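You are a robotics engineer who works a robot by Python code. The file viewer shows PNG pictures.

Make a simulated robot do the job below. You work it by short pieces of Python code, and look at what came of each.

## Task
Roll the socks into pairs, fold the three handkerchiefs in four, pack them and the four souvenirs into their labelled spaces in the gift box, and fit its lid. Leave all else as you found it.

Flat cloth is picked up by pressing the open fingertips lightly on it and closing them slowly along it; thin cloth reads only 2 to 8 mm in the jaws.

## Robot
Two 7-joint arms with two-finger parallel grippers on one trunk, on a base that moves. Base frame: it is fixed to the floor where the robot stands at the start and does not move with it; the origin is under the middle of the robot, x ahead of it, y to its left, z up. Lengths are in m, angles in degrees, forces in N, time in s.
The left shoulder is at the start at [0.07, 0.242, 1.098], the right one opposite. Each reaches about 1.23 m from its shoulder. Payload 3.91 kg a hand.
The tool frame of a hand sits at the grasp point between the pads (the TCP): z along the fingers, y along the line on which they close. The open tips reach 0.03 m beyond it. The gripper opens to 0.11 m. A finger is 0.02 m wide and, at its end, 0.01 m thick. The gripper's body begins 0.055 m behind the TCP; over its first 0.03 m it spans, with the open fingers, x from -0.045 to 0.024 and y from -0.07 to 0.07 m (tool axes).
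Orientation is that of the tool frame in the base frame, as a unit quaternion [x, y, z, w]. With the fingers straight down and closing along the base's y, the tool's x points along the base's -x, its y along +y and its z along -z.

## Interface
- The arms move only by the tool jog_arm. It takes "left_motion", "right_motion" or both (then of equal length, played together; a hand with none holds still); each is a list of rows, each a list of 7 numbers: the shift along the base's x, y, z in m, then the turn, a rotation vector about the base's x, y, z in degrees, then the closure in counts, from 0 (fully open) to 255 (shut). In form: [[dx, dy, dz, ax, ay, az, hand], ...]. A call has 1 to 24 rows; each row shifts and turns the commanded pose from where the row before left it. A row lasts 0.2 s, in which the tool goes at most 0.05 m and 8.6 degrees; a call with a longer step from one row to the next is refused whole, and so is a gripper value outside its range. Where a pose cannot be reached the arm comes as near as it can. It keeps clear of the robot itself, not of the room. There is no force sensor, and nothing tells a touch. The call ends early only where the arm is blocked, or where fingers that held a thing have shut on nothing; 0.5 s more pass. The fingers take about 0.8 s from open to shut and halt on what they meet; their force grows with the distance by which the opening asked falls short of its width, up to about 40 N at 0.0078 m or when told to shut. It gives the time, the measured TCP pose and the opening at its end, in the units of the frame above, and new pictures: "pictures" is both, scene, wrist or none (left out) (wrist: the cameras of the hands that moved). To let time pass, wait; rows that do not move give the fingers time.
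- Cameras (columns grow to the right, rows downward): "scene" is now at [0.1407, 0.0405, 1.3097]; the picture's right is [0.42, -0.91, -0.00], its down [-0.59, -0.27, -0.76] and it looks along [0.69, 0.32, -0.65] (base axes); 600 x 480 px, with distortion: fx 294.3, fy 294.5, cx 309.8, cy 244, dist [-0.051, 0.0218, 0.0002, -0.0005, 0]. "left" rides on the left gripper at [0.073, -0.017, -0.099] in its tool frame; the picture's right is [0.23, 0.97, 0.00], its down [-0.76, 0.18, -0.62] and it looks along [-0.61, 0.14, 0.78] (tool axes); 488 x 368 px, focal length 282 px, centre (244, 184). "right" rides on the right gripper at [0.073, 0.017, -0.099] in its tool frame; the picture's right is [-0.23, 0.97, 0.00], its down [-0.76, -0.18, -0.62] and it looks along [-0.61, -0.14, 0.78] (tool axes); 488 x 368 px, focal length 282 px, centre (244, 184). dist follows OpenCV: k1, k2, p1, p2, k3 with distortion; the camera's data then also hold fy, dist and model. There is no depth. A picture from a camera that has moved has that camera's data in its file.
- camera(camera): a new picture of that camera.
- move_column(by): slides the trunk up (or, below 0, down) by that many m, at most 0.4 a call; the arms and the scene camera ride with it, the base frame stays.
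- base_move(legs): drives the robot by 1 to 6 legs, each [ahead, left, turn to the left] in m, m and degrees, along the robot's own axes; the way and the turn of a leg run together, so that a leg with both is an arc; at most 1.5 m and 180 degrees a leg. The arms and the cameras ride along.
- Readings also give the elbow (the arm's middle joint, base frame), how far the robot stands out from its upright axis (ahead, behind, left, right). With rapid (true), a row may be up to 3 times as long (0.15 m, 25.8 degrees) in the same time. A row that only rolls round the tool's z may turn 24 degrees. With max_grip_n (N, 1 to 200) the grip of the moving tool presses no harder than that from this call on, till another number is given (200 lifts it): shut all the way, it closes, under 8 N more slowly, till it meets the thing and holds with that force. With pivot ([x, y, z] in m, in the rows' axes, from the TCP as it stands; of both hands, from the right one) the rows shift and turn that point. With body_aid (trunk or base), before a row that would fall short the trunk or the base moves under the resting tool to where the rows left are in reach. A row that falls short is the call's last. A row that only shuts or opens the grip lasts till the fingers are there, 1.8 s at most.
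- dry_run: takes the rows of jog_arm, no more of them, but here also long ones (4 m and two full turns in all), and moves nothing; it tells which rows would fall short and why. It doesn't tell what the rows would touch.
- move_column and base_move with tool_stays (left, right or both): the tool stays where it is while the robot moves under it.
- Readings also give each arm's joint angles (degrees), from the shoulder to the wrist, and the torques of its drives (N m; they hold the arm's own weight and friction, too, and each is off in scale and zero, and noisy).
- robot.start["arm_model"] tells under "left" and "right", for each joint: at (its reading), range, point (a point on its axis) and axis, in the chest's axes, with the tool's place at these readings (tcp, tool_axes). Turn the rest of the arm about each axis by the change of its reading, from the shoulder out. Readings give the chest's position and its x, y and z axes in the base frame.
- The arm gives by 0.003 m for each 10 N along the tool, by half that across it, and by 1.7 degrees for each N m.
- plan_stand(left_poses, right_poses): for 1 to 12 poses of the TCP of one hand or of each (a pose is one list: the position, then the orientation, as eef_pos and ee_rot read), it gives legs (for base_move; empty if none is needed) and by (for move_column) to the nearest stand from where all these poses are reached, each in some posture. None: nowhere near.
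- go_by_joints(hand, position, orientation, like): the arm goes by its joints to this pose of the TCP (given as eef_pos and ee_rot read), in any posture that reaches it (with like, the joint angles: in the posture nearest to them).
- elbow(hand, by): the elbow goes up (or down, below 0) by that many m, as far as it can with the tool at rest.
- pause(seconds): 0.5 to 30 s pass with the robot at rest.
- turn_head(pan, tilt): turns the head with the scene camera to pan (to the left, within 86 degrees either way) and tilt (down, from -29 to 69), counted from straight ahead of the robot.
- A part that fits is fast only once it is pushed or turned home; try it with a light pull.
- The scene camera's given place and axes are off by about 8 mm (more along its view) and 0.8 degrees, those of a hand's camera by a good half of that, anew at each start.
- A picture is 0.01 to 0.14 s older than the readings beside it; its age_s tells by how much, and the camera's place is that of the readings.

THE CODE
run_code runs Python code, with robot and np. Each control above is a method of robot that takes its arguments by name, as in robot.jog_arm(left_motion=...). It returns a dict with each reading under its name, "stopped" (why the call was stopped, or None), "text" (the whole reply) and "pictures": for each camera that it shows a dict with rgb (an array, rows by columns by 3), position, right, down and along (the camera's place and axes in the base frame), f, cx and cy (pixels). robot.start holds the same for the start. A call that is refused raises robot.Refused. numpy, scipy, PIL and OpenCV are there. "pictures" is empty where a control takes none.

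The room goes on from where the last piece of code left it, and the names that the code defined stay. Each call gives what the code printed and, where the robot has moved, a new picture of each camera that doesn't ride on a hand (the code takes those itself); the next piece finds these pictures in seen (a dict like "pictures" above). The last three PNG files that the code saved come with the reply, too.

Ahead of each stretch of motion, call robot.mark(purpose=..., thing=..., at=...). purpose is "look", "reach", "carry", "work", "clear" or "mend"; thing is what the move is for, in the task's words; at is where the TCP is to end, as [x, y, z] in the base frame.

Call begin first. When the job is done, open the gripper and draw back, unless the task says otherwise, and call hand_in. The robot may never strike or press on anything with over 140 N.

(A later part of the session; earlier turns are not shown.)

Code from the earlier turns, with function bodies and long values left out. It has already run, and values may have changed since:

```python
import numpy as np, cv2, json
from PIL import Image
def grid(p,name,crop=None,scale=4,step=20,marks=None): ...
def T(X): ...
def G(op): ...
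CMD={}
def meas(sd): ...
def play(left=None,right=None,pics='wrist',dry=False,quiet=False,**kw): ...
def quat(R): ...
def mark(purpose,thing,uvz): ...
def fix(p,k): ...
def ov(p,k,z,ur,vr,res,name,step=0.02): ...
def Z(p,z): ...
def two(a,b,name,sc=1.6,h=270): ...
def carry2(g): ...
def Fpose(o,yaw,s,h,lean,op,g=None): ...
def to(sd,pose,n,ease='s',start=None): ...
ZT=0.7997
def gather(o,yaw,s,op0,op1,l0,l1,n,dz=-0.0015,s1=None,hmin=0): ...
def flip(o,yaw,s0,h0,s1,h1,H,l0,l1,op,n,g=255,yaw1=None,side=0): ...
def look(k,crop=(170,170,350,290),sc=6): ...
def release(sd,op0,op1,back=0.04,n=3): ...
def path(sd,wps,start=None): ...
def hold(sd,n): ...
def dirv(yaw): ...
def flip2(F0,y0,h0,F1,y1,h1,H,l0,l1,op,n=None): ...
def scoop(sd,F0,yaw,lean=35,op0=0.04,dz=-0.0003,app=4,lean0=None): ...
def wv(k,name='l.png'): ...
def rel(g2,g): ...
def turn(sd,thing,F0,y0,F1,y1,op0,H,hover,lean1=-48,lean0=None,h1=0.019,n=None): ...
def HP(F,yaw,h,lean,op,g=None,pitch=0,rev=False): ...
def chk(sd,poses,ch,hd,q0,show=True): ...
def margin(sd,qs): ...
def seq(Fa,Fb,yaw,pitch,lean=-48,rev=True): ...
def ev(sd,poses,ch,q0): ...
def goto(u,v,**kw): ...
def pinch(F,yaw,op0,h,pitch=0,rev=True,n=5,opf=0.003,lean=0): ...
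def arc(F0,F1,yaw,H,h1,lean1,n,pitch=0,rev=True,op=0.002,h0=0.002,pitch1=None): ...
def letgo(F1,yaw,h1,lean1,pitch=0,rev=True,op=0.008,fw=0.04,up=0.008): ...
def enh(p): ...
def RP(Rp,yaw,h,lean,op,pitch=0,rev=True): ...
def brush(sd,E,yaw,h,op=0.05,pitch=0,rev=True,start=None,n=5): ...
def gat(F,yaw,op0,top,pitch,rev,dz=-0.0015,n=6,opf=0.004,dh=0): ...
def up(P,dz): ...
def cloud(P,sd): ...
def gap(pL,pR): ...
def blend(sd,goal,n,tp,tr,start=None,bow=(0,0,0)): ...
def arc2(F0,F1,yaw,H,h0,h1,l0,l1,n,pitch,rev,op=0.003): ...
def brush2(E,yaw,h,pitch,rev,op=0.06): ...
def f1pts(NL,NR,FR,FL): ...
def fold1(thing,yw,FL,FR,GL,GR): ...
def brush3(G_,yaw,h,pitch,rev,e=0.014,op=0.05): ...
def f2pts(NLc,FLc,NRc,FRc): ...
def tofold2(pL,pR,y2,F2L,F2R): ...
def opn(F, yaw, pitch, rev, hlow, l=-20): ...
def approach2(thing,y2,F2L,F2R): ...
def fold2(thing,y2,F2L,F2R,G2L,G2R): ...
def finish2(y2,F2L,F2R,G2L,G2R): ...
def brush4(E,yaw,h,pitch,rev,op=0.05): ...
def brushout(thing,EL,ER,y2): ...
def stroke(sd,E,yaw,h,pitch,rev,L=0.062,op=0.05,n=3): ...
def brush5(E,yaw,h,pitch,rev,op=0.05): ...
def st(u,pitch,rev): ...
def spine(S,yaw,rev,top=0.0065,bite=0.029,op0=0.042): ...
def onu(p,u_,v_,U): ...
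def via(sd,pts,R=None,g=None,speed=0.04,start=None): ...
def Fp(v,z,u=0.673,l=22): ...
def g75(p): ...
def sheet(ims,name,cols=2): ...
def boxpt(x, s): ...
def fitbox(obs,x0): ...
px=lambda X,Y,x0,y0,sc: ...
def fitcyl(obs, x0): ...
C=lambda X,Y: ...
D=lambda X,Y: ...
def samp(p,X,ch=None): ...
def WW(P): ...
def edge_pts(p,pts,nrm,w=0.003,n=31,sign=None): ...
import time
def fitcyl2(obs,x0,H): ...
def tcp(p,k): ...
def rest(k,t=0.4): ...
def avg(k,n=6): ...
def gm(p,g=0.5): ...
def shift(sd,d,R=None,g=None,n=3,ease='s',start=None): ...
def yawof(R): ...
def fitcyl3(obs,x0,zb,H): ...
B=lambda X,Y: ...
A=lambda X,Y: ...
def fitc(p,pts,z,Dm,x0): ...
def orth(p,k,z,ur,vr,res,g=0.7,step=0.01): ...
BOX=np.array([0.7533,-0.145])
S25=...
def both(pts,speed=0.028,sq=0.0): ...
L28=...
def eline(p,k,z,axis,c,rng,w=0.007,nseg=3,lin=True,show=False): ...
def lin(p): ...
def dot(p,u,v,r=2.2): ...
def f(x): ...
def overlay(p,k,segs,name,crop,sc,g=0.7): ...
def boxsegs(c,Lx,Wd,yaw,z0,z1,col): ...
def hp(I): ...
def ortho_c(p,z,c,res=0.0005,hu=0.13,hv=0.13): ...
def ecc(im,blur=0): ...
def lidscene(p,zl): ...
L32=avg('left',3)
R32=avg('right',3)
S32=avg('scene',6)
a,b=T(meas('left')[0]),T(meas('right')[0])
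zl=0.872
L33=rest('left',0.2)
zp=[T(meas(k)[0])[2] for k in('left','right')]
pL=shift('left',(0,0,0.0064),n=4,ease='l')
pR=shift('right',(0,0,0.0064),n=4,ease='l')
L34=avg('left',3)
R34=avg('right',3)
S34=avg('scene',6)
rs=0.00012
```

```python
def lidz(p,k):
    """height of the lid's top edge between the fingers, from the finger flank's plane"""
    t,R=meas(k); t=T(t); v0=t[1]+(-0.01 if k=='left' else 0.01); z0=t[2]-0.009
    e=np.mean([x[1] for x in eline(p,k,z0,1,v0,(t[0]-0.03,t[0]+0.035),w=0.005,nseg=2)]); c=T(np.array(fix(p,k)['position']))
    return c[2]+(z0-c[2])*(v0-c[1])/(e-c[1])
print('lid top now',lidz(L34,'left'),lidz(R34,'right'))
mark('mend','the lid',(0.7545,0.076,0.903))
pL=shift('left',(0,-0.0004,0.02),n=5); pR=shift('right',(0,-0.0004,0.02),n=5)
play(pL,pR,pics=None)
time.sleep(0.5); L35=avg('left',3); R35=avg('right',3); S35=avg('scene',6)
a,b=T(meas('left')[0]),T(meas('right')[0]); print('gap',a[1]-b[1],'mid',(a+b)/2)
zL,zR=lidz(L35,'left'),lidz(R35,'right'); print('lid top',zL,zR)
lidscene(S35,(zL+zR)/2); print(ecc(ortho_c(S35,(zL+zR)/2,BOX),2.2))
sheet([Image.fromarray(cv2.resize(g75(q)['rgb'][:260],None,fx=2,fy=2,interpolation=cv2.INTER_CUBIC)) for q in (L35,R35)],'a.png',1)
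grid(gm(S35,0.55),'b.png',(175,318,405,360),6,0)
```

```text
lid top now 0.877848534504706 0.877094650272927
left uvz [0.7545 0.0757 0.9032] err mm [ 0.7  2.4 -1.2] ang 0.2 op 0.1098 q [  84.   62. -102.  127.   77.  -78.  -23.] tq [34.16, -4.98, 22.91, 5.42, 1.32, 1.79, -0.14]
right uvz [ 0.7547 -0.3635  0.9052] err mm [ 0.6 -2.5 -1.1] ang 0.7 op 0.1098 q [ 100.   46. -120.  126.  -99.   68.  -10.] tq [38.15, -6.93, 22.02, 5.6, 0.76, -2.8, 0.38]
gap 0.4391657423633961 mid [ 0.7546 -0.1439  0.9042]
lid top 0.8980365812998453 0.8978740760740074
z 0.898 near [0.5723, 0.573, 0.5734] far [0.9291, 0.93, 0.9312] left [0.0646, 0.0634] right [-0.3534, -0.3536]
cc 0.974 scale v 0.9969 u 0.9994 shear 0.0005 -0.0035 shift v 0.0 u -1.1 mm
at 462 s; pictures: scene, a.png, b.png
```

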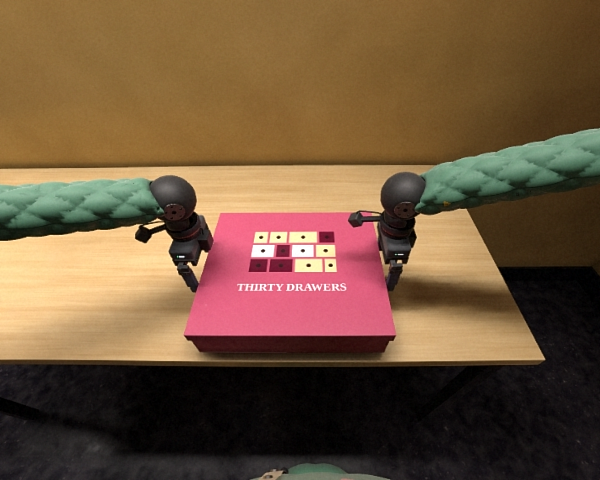

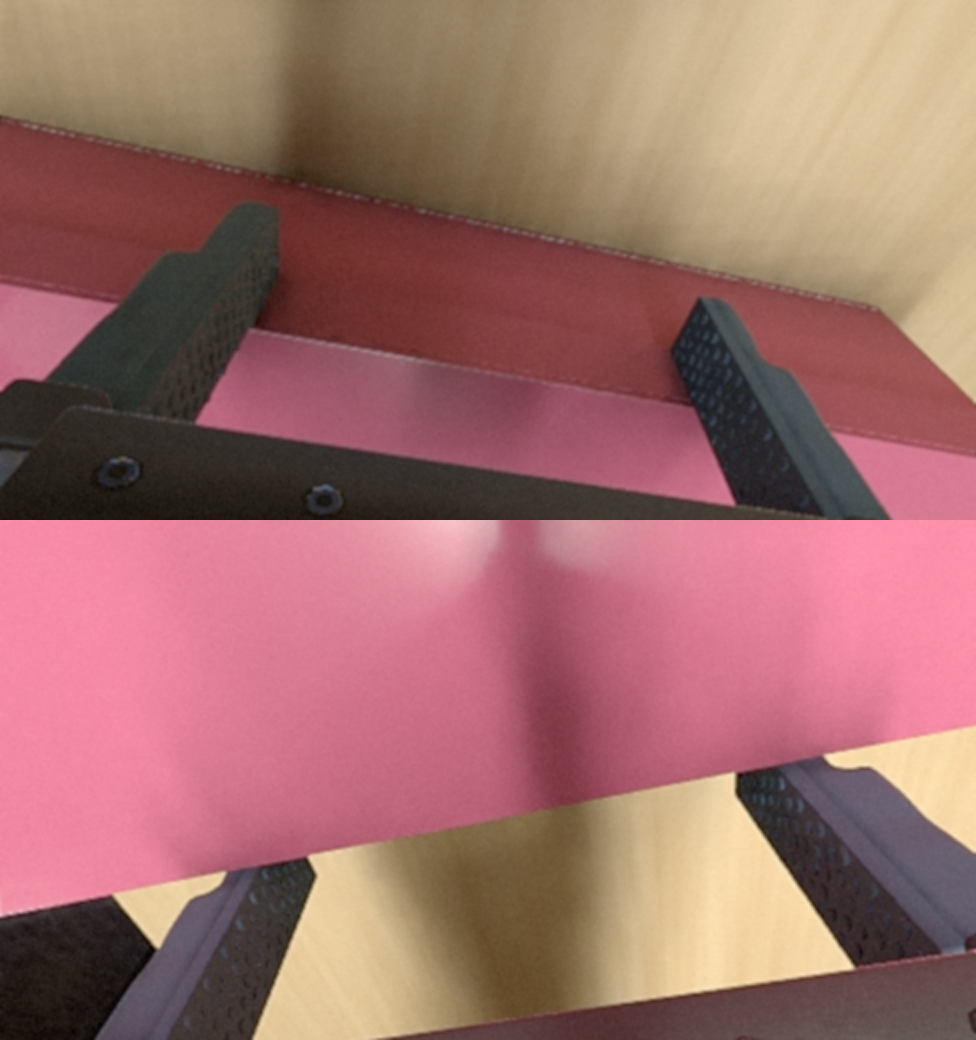

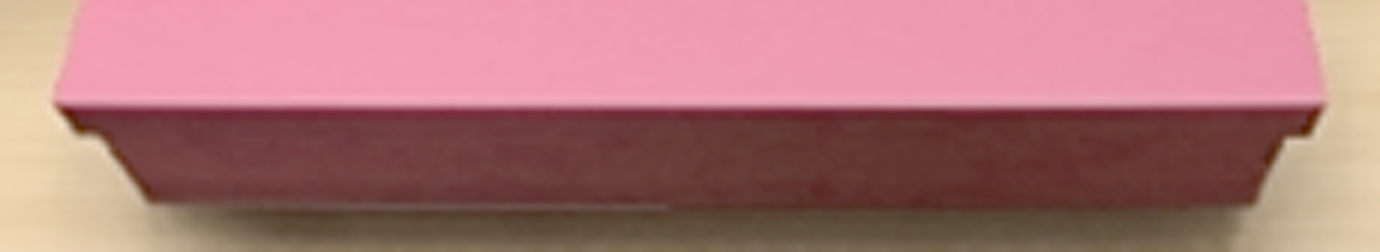

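```python
mark('work','the lid',(0.7548,0.076,0.876))
pL=shift('left',(0.0003,0.0007,-0.003),n=1,ease='l'); pR=shift('right',(0.0003,0.0007,-0.003),n=1,ease='l')
pL+=shift('left',(0,0,-0.011),n=4,ease='l',start=pL[-1]); pR+=shift('right',(0,0,-0.011),n=4,ease='l',start=pR[-1])
play(pL,pR,pics=None)
time.sleep(0.2); L36=avg('left',2); R36=avg('right',2)
a,b=T(meas('left')[0]),T(meas('right')[0]); print('gap',a[1]-b[1],'mid',(a+b)/2)
zL,zR=lidz(L36,'left'),lidz(R36,'right'); print('lid top',zL,zR)
if max(zL,zR)<0.887:
    pL=shift('left',(0,0,0.872-zL-0.003),n=5,ease='l'); pR=shift('right',(0,0,0.872-zR-0.003),n=5,ease='l')
    play(pL,pR,pics=None)
    time.sleep(0.3); L37=avg('left',3); R37=avg('right',3); S37=avg('scene',5)
    a,b=T(meas('left')[0]),T(meas('right')[0]); print('gap',a[1]-b[1],'mid',(a+b)/2)
    zL,zR=lidz(L37,'left'),lidz(R37,'right'); print('lid top',zL,zR); lidscene(S37,0.872)
    grid(gm(S37,0.55),'b.png',(175,318,405,360),6,0)
```

```text
left uvz [0.7554 0.0768 0.8889] err mm [ 1.3  2.8 -1.5] ang 0.2 op 0.1098 q [  85.   62. -104.  127.   76.  -76.  -23.] tq [34.48, -4.66, 22.82, 6.16, 1.16, 1.83, -0.09]
right uvz [ 0.7551 -0.3625  0.8912] err mm [ 0.7 -2.2 -1.1] ang 0.6 op 0.1098 q [  99.   46. -121.  126. -100.   67.   -9.] tq [37.87, -6.69, 21.66, 5.16, 0.69, -2.69, 0.38]
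gap 0.4392392848362628 mid [ 0.7552 -0.1428  0.8901]
lid top 0.8837274411956564 0.88382954138806
left uvz [0.7545 0.076  0.8777] err mm [0.4 2.  2. ] ang 0.2 op 0.1099 q [  84.   62. -105.  126.   75.  -76.  -23.] tq [31.66, -2.46, 19.2, 3.74, 0.5, 1.35, 0.1]
right uvz [ 0.7543 -0.3614  0.8788] err mm [-0.1 -1.1  1.3] ang 0.6 op 0.1098 q [  98.   45. -122.  125. -101.   66.   -9.] tq [35.31, -4.06, 16.82, 4.01, 0.72, -2.35, 0.25]
gap 0.4373718372470097 mid [ 0.7544 -0.1427  0.8782]
lid top 0.8725007927728283 0.8725143927488335
z 0.872 near [0.573, 0.5737, 0.5746] far [0.9304, 0.9314, 0.9325] left [0.0653, 0.0639] right [-0.3513, -0.3559]
at 465 s; pictures: scene, b.png
```

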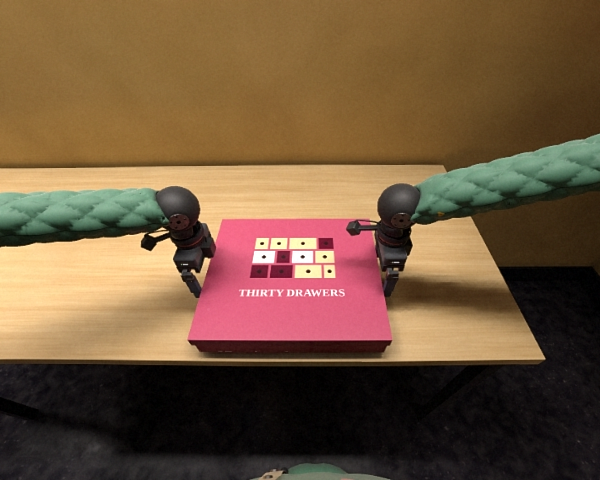

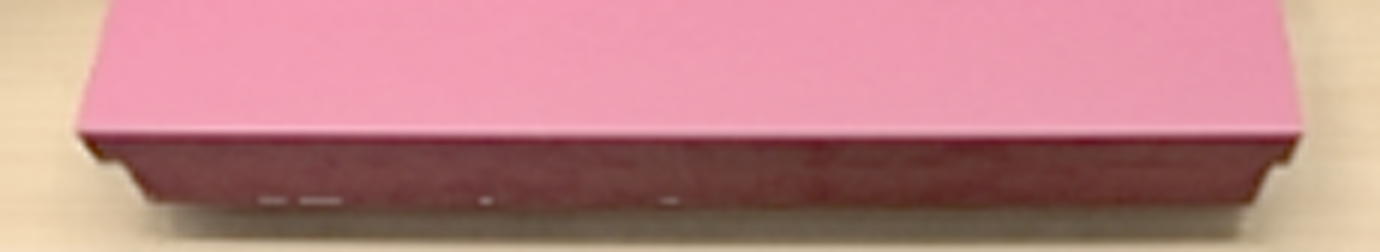

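```python
eL=np.array([0.0008,-0.001,-0.0005]); eR=np.array([0.0003,0.0005,-0.0005])
mark('work','the lid',(0.754,0.045,0.9025))
cL,cR=T(CMD['left'][0]),T(CMD['right'][0])
pL=shift('left',(0,0.009,0.002),n=2,ease='l'); pR=shift('right',(0,-0.009,0.002),n=2,ease='l')
pL+=via('left',[(0.7535,0.086,0.905),(0.7535,0.072,0.917),(0.7535,0.050,0.914),(0.7535,0.046,0.904)],speed=0.013,start=pL[-1])
pR+=via('right',[(0.754,-0.3715,0.905),(0.754,-0.3575,0.917),(0.754,-0.3355,0.914),(0.754,-0.3315,0.904)],speed=0.013,start=pR[-1])
print(len(pL),len(pR))
pL+=path('left',[((0.7535,0.046,0.8955),None,G(0.11),4,'l'),(None,None,G(0.11),2)],pL[-1]); pR+=path('right',[((0.754,-0.3315,0.8955),None,G(0.11),4,'l'),(None,None,G(0.11),2)],pR[-1])
for p in pL[:11]: print(np.round(T(p[0]),3),end=' ')
play(pL,pR,pics=None)
L38=avg('left',3); R38=avg('right',3); S38=avg('scene',5)
lidscene(S38,0.872); print(ecc(ortho_c(S38,0.872,BOX),2.2))
sheet([Image.fromarray(cv2.resize(g75(q)['rgb'][:260],None,fx=2,fy=2,interpolation=cv2.INTER_CUBIC)) for q in (L38,R38)],'a.png',1)
grid(gm(S38,0.55),'b.png',(175,318,405,360),6,0)
```

```text
10 9
[0.754 0.079 0.877] [0.754 0.083 0.878] [0.754 0.085 0.886] [0.754 0.086 0.895] [0.754 0.086 0.906] [0.754 0.078 0.915] [0.754 0.067 0.917] [0.754 0.057 0.916] [0.754 0.048 0.912] [0.754 0.046 0.904] [0.754 0.046 0.902] left uvz [0.7534 0.0461 0.9022] err mm [-0.1  0.1  6.7] ang 0.1 op 0.1098 q [  85.   59. -103.  127.   77.  -78.  -20.] tq [28.12, -1.49, 12.71, -0.78, -0.57, 0.63, -0.12]
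right uvz [ 0.7543 -0.3308  0.9019] err mm [0.3 0.7 6.4] ang 0.2 op 0.1096 q [  99.   42. -120.  125.  -99.   67.   -7.] tq [30.24, -2.12, 8.9, 0.82, 0.42, -0.62, 0.21]
z 0.872 near [0.5726, 0.5735, 0.5742] far [0.9305, 0.9315, 0.9325] left [0.0659, 0.0617] right [-0.3521, -0.3552]
cc 0.971 scale v 0.9966 u 0.9994 shear -0.0005 -0.0024 shift v 1.1 u -0.8 mm
at 468 s; pictures: scene, a.png, b.png
```

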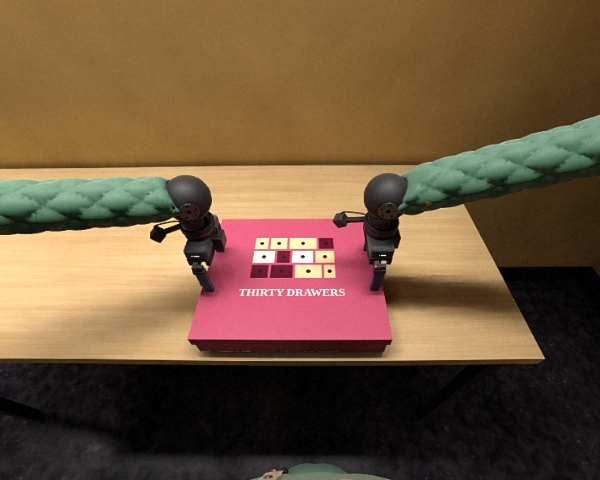

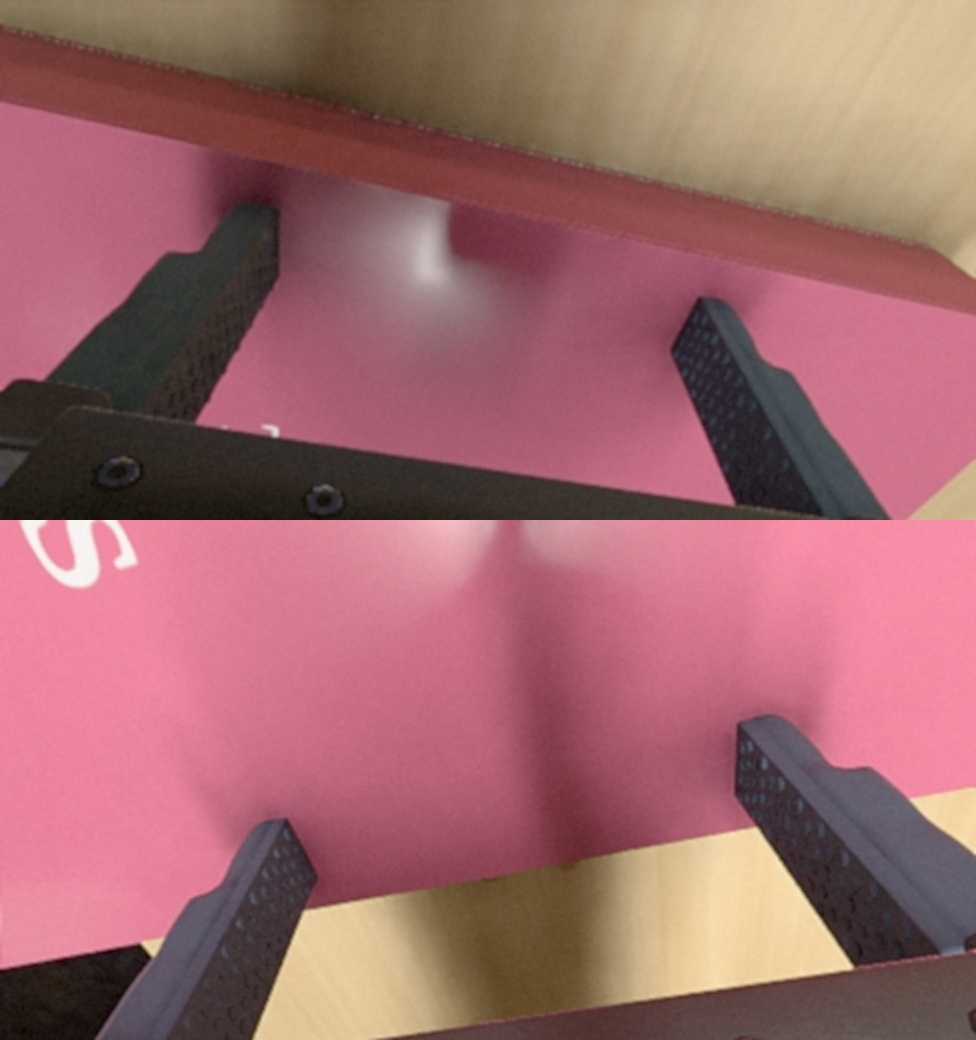

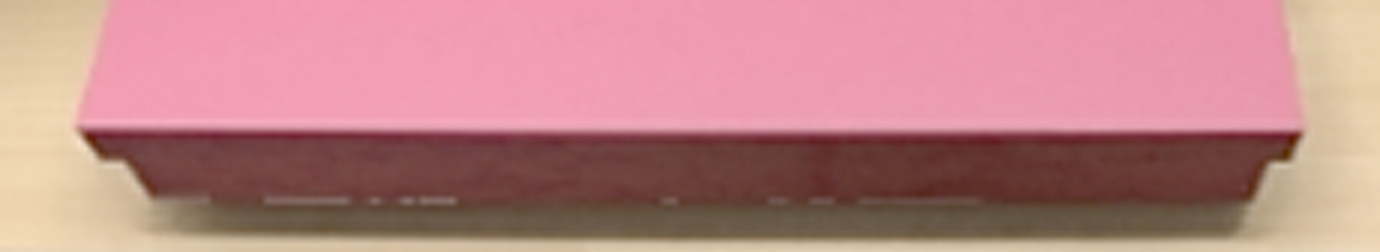

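```python
mark('clear','the lid',(0.70,0.15,1.02))
pL=via('left',[(0.7535,0.046,0.925),(0.74,0.075,0.98),(0.70,0.15,1.02)],g=0,speed=0.028)
pR=via('right',[(0.754,-0.3315,0.925),(0.74,-0.36,0.98),(0.70,-0.435,1.02)],g=0,speed=0.028)
play(pL,pR,pics=None)
time.sleep(1.0); L39=avg('left',3); R39=avg('right',3); S39=avg('scene',6)
lidscene(S39,0.872); print(ecc(ortho_c(S39,0.872,BOX),2.2))
sg=boxsegs(BOX+[0,0.001],0.361,0.4195,-0.25,0.847,0.872,(0,255,0))+boxsegs(BOX+[0,0.0005],0.350,0.4095,-0.2,ZT,0.847,(0,255,255))
overlay(S39,'scene',sg,'a.png',(175,205,405,365),5)
overlay(L39,'left',sg,'b.png',(0,0,488,260),2.4)
grid(g75(S39),'c.png',None,2,0)
```

```text
left uvz [0.7003 0.149  1.0203] err mm [ 0.3 -1.   0.3] ang 0.1 op 0.1098 q [ 94.  76. -99. 135.  87. -86. -30.] tq [25.23, -2.97, 19.02, -0.25, 0.04, 0.01, -0.1]
right uvz [ 0.6994 -0.4363  1.0199] err mm [-0.6 -1.3 -0.1] ang 0.4 op 0.1098 q [ 111.   60. -118.  136.  -90.   76.  -16.] tq [29.46, -7.91, 16.13, 0.08, 0.36, -0.27, 0.26]
z 0.872 near [0.5731, 0.5738, 0.5746] far [0.93, 0.9311, 0.932] left [0.0662, 0.0649] right [-0.3522, -0.3528]
cc 0.974 scale v 0.9992 u 1.0017 shear -0.0006 -0.0029 shift v 1.1 u -0.3 mm
at 471 s; pictures: scene, a.png, b.png, c.png
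```

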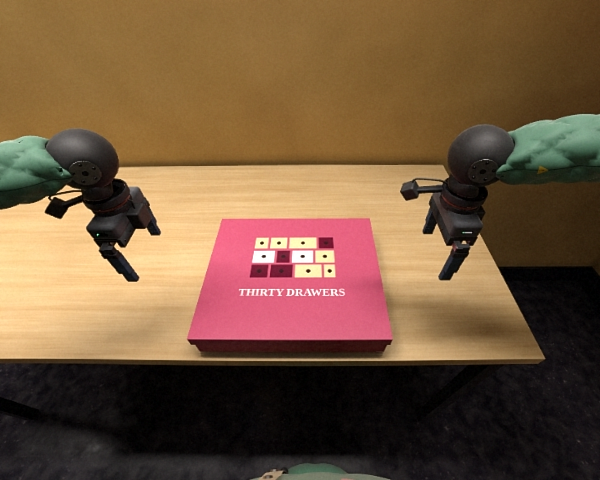

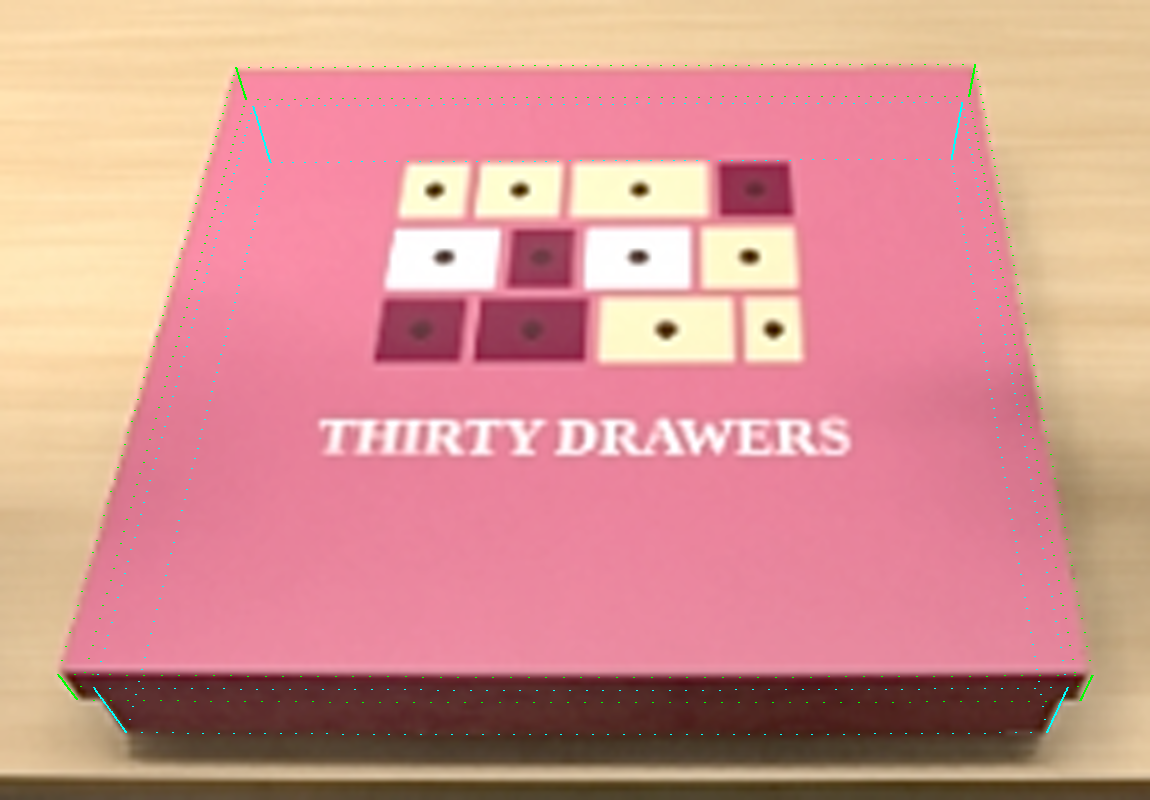

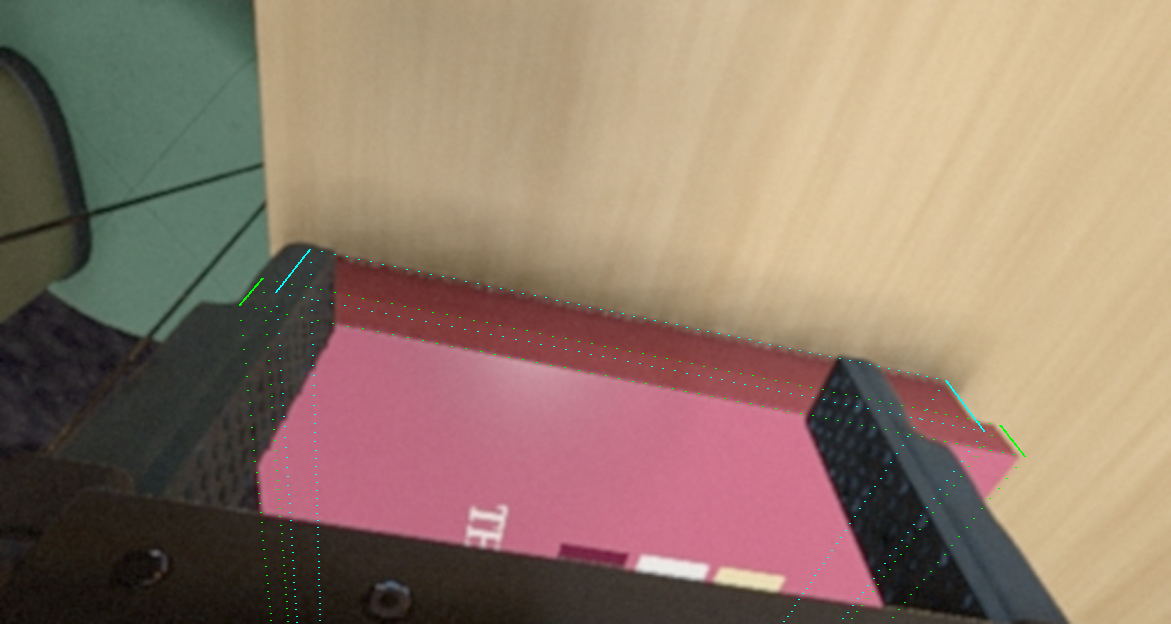

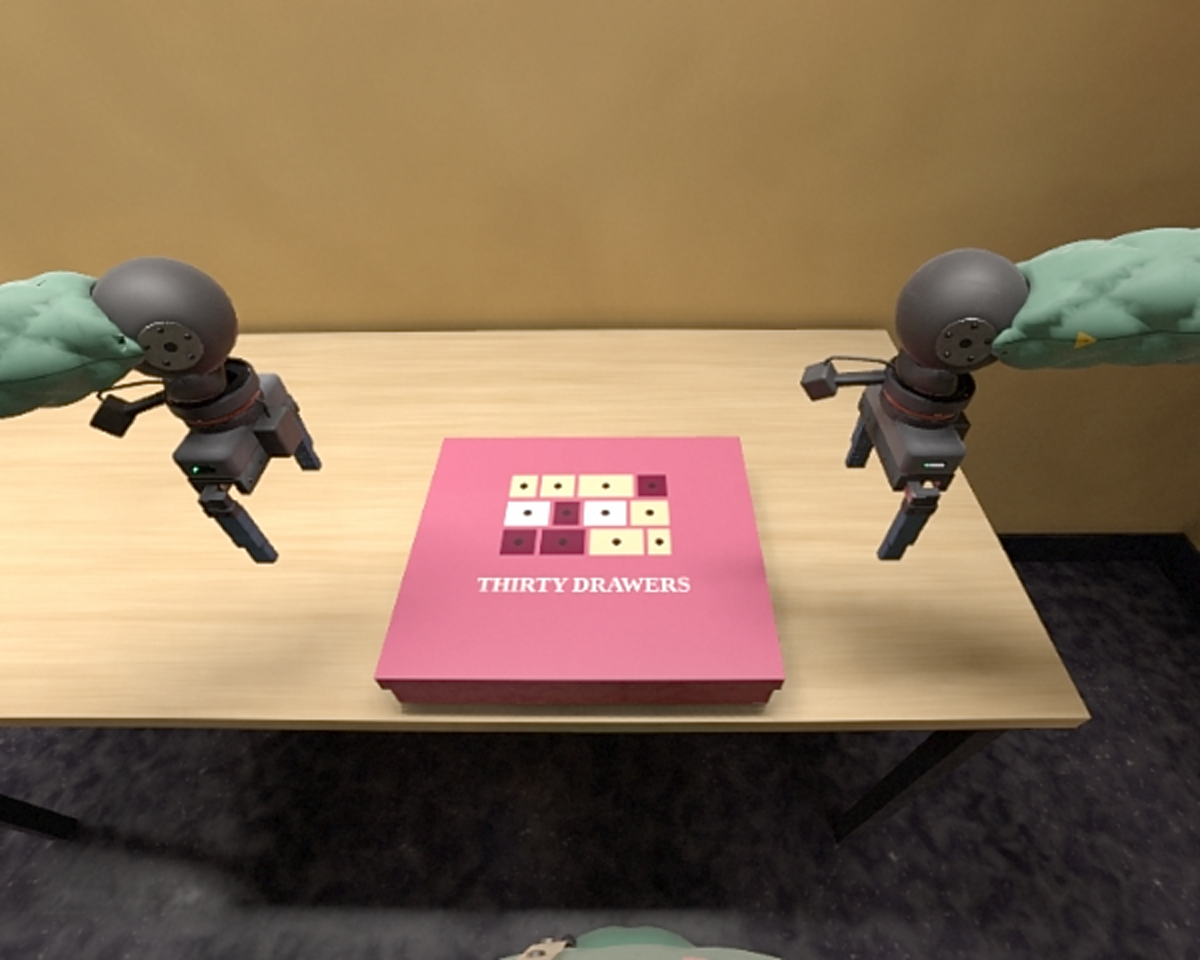

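Request:
hand_in()

```text
Handed in.
```

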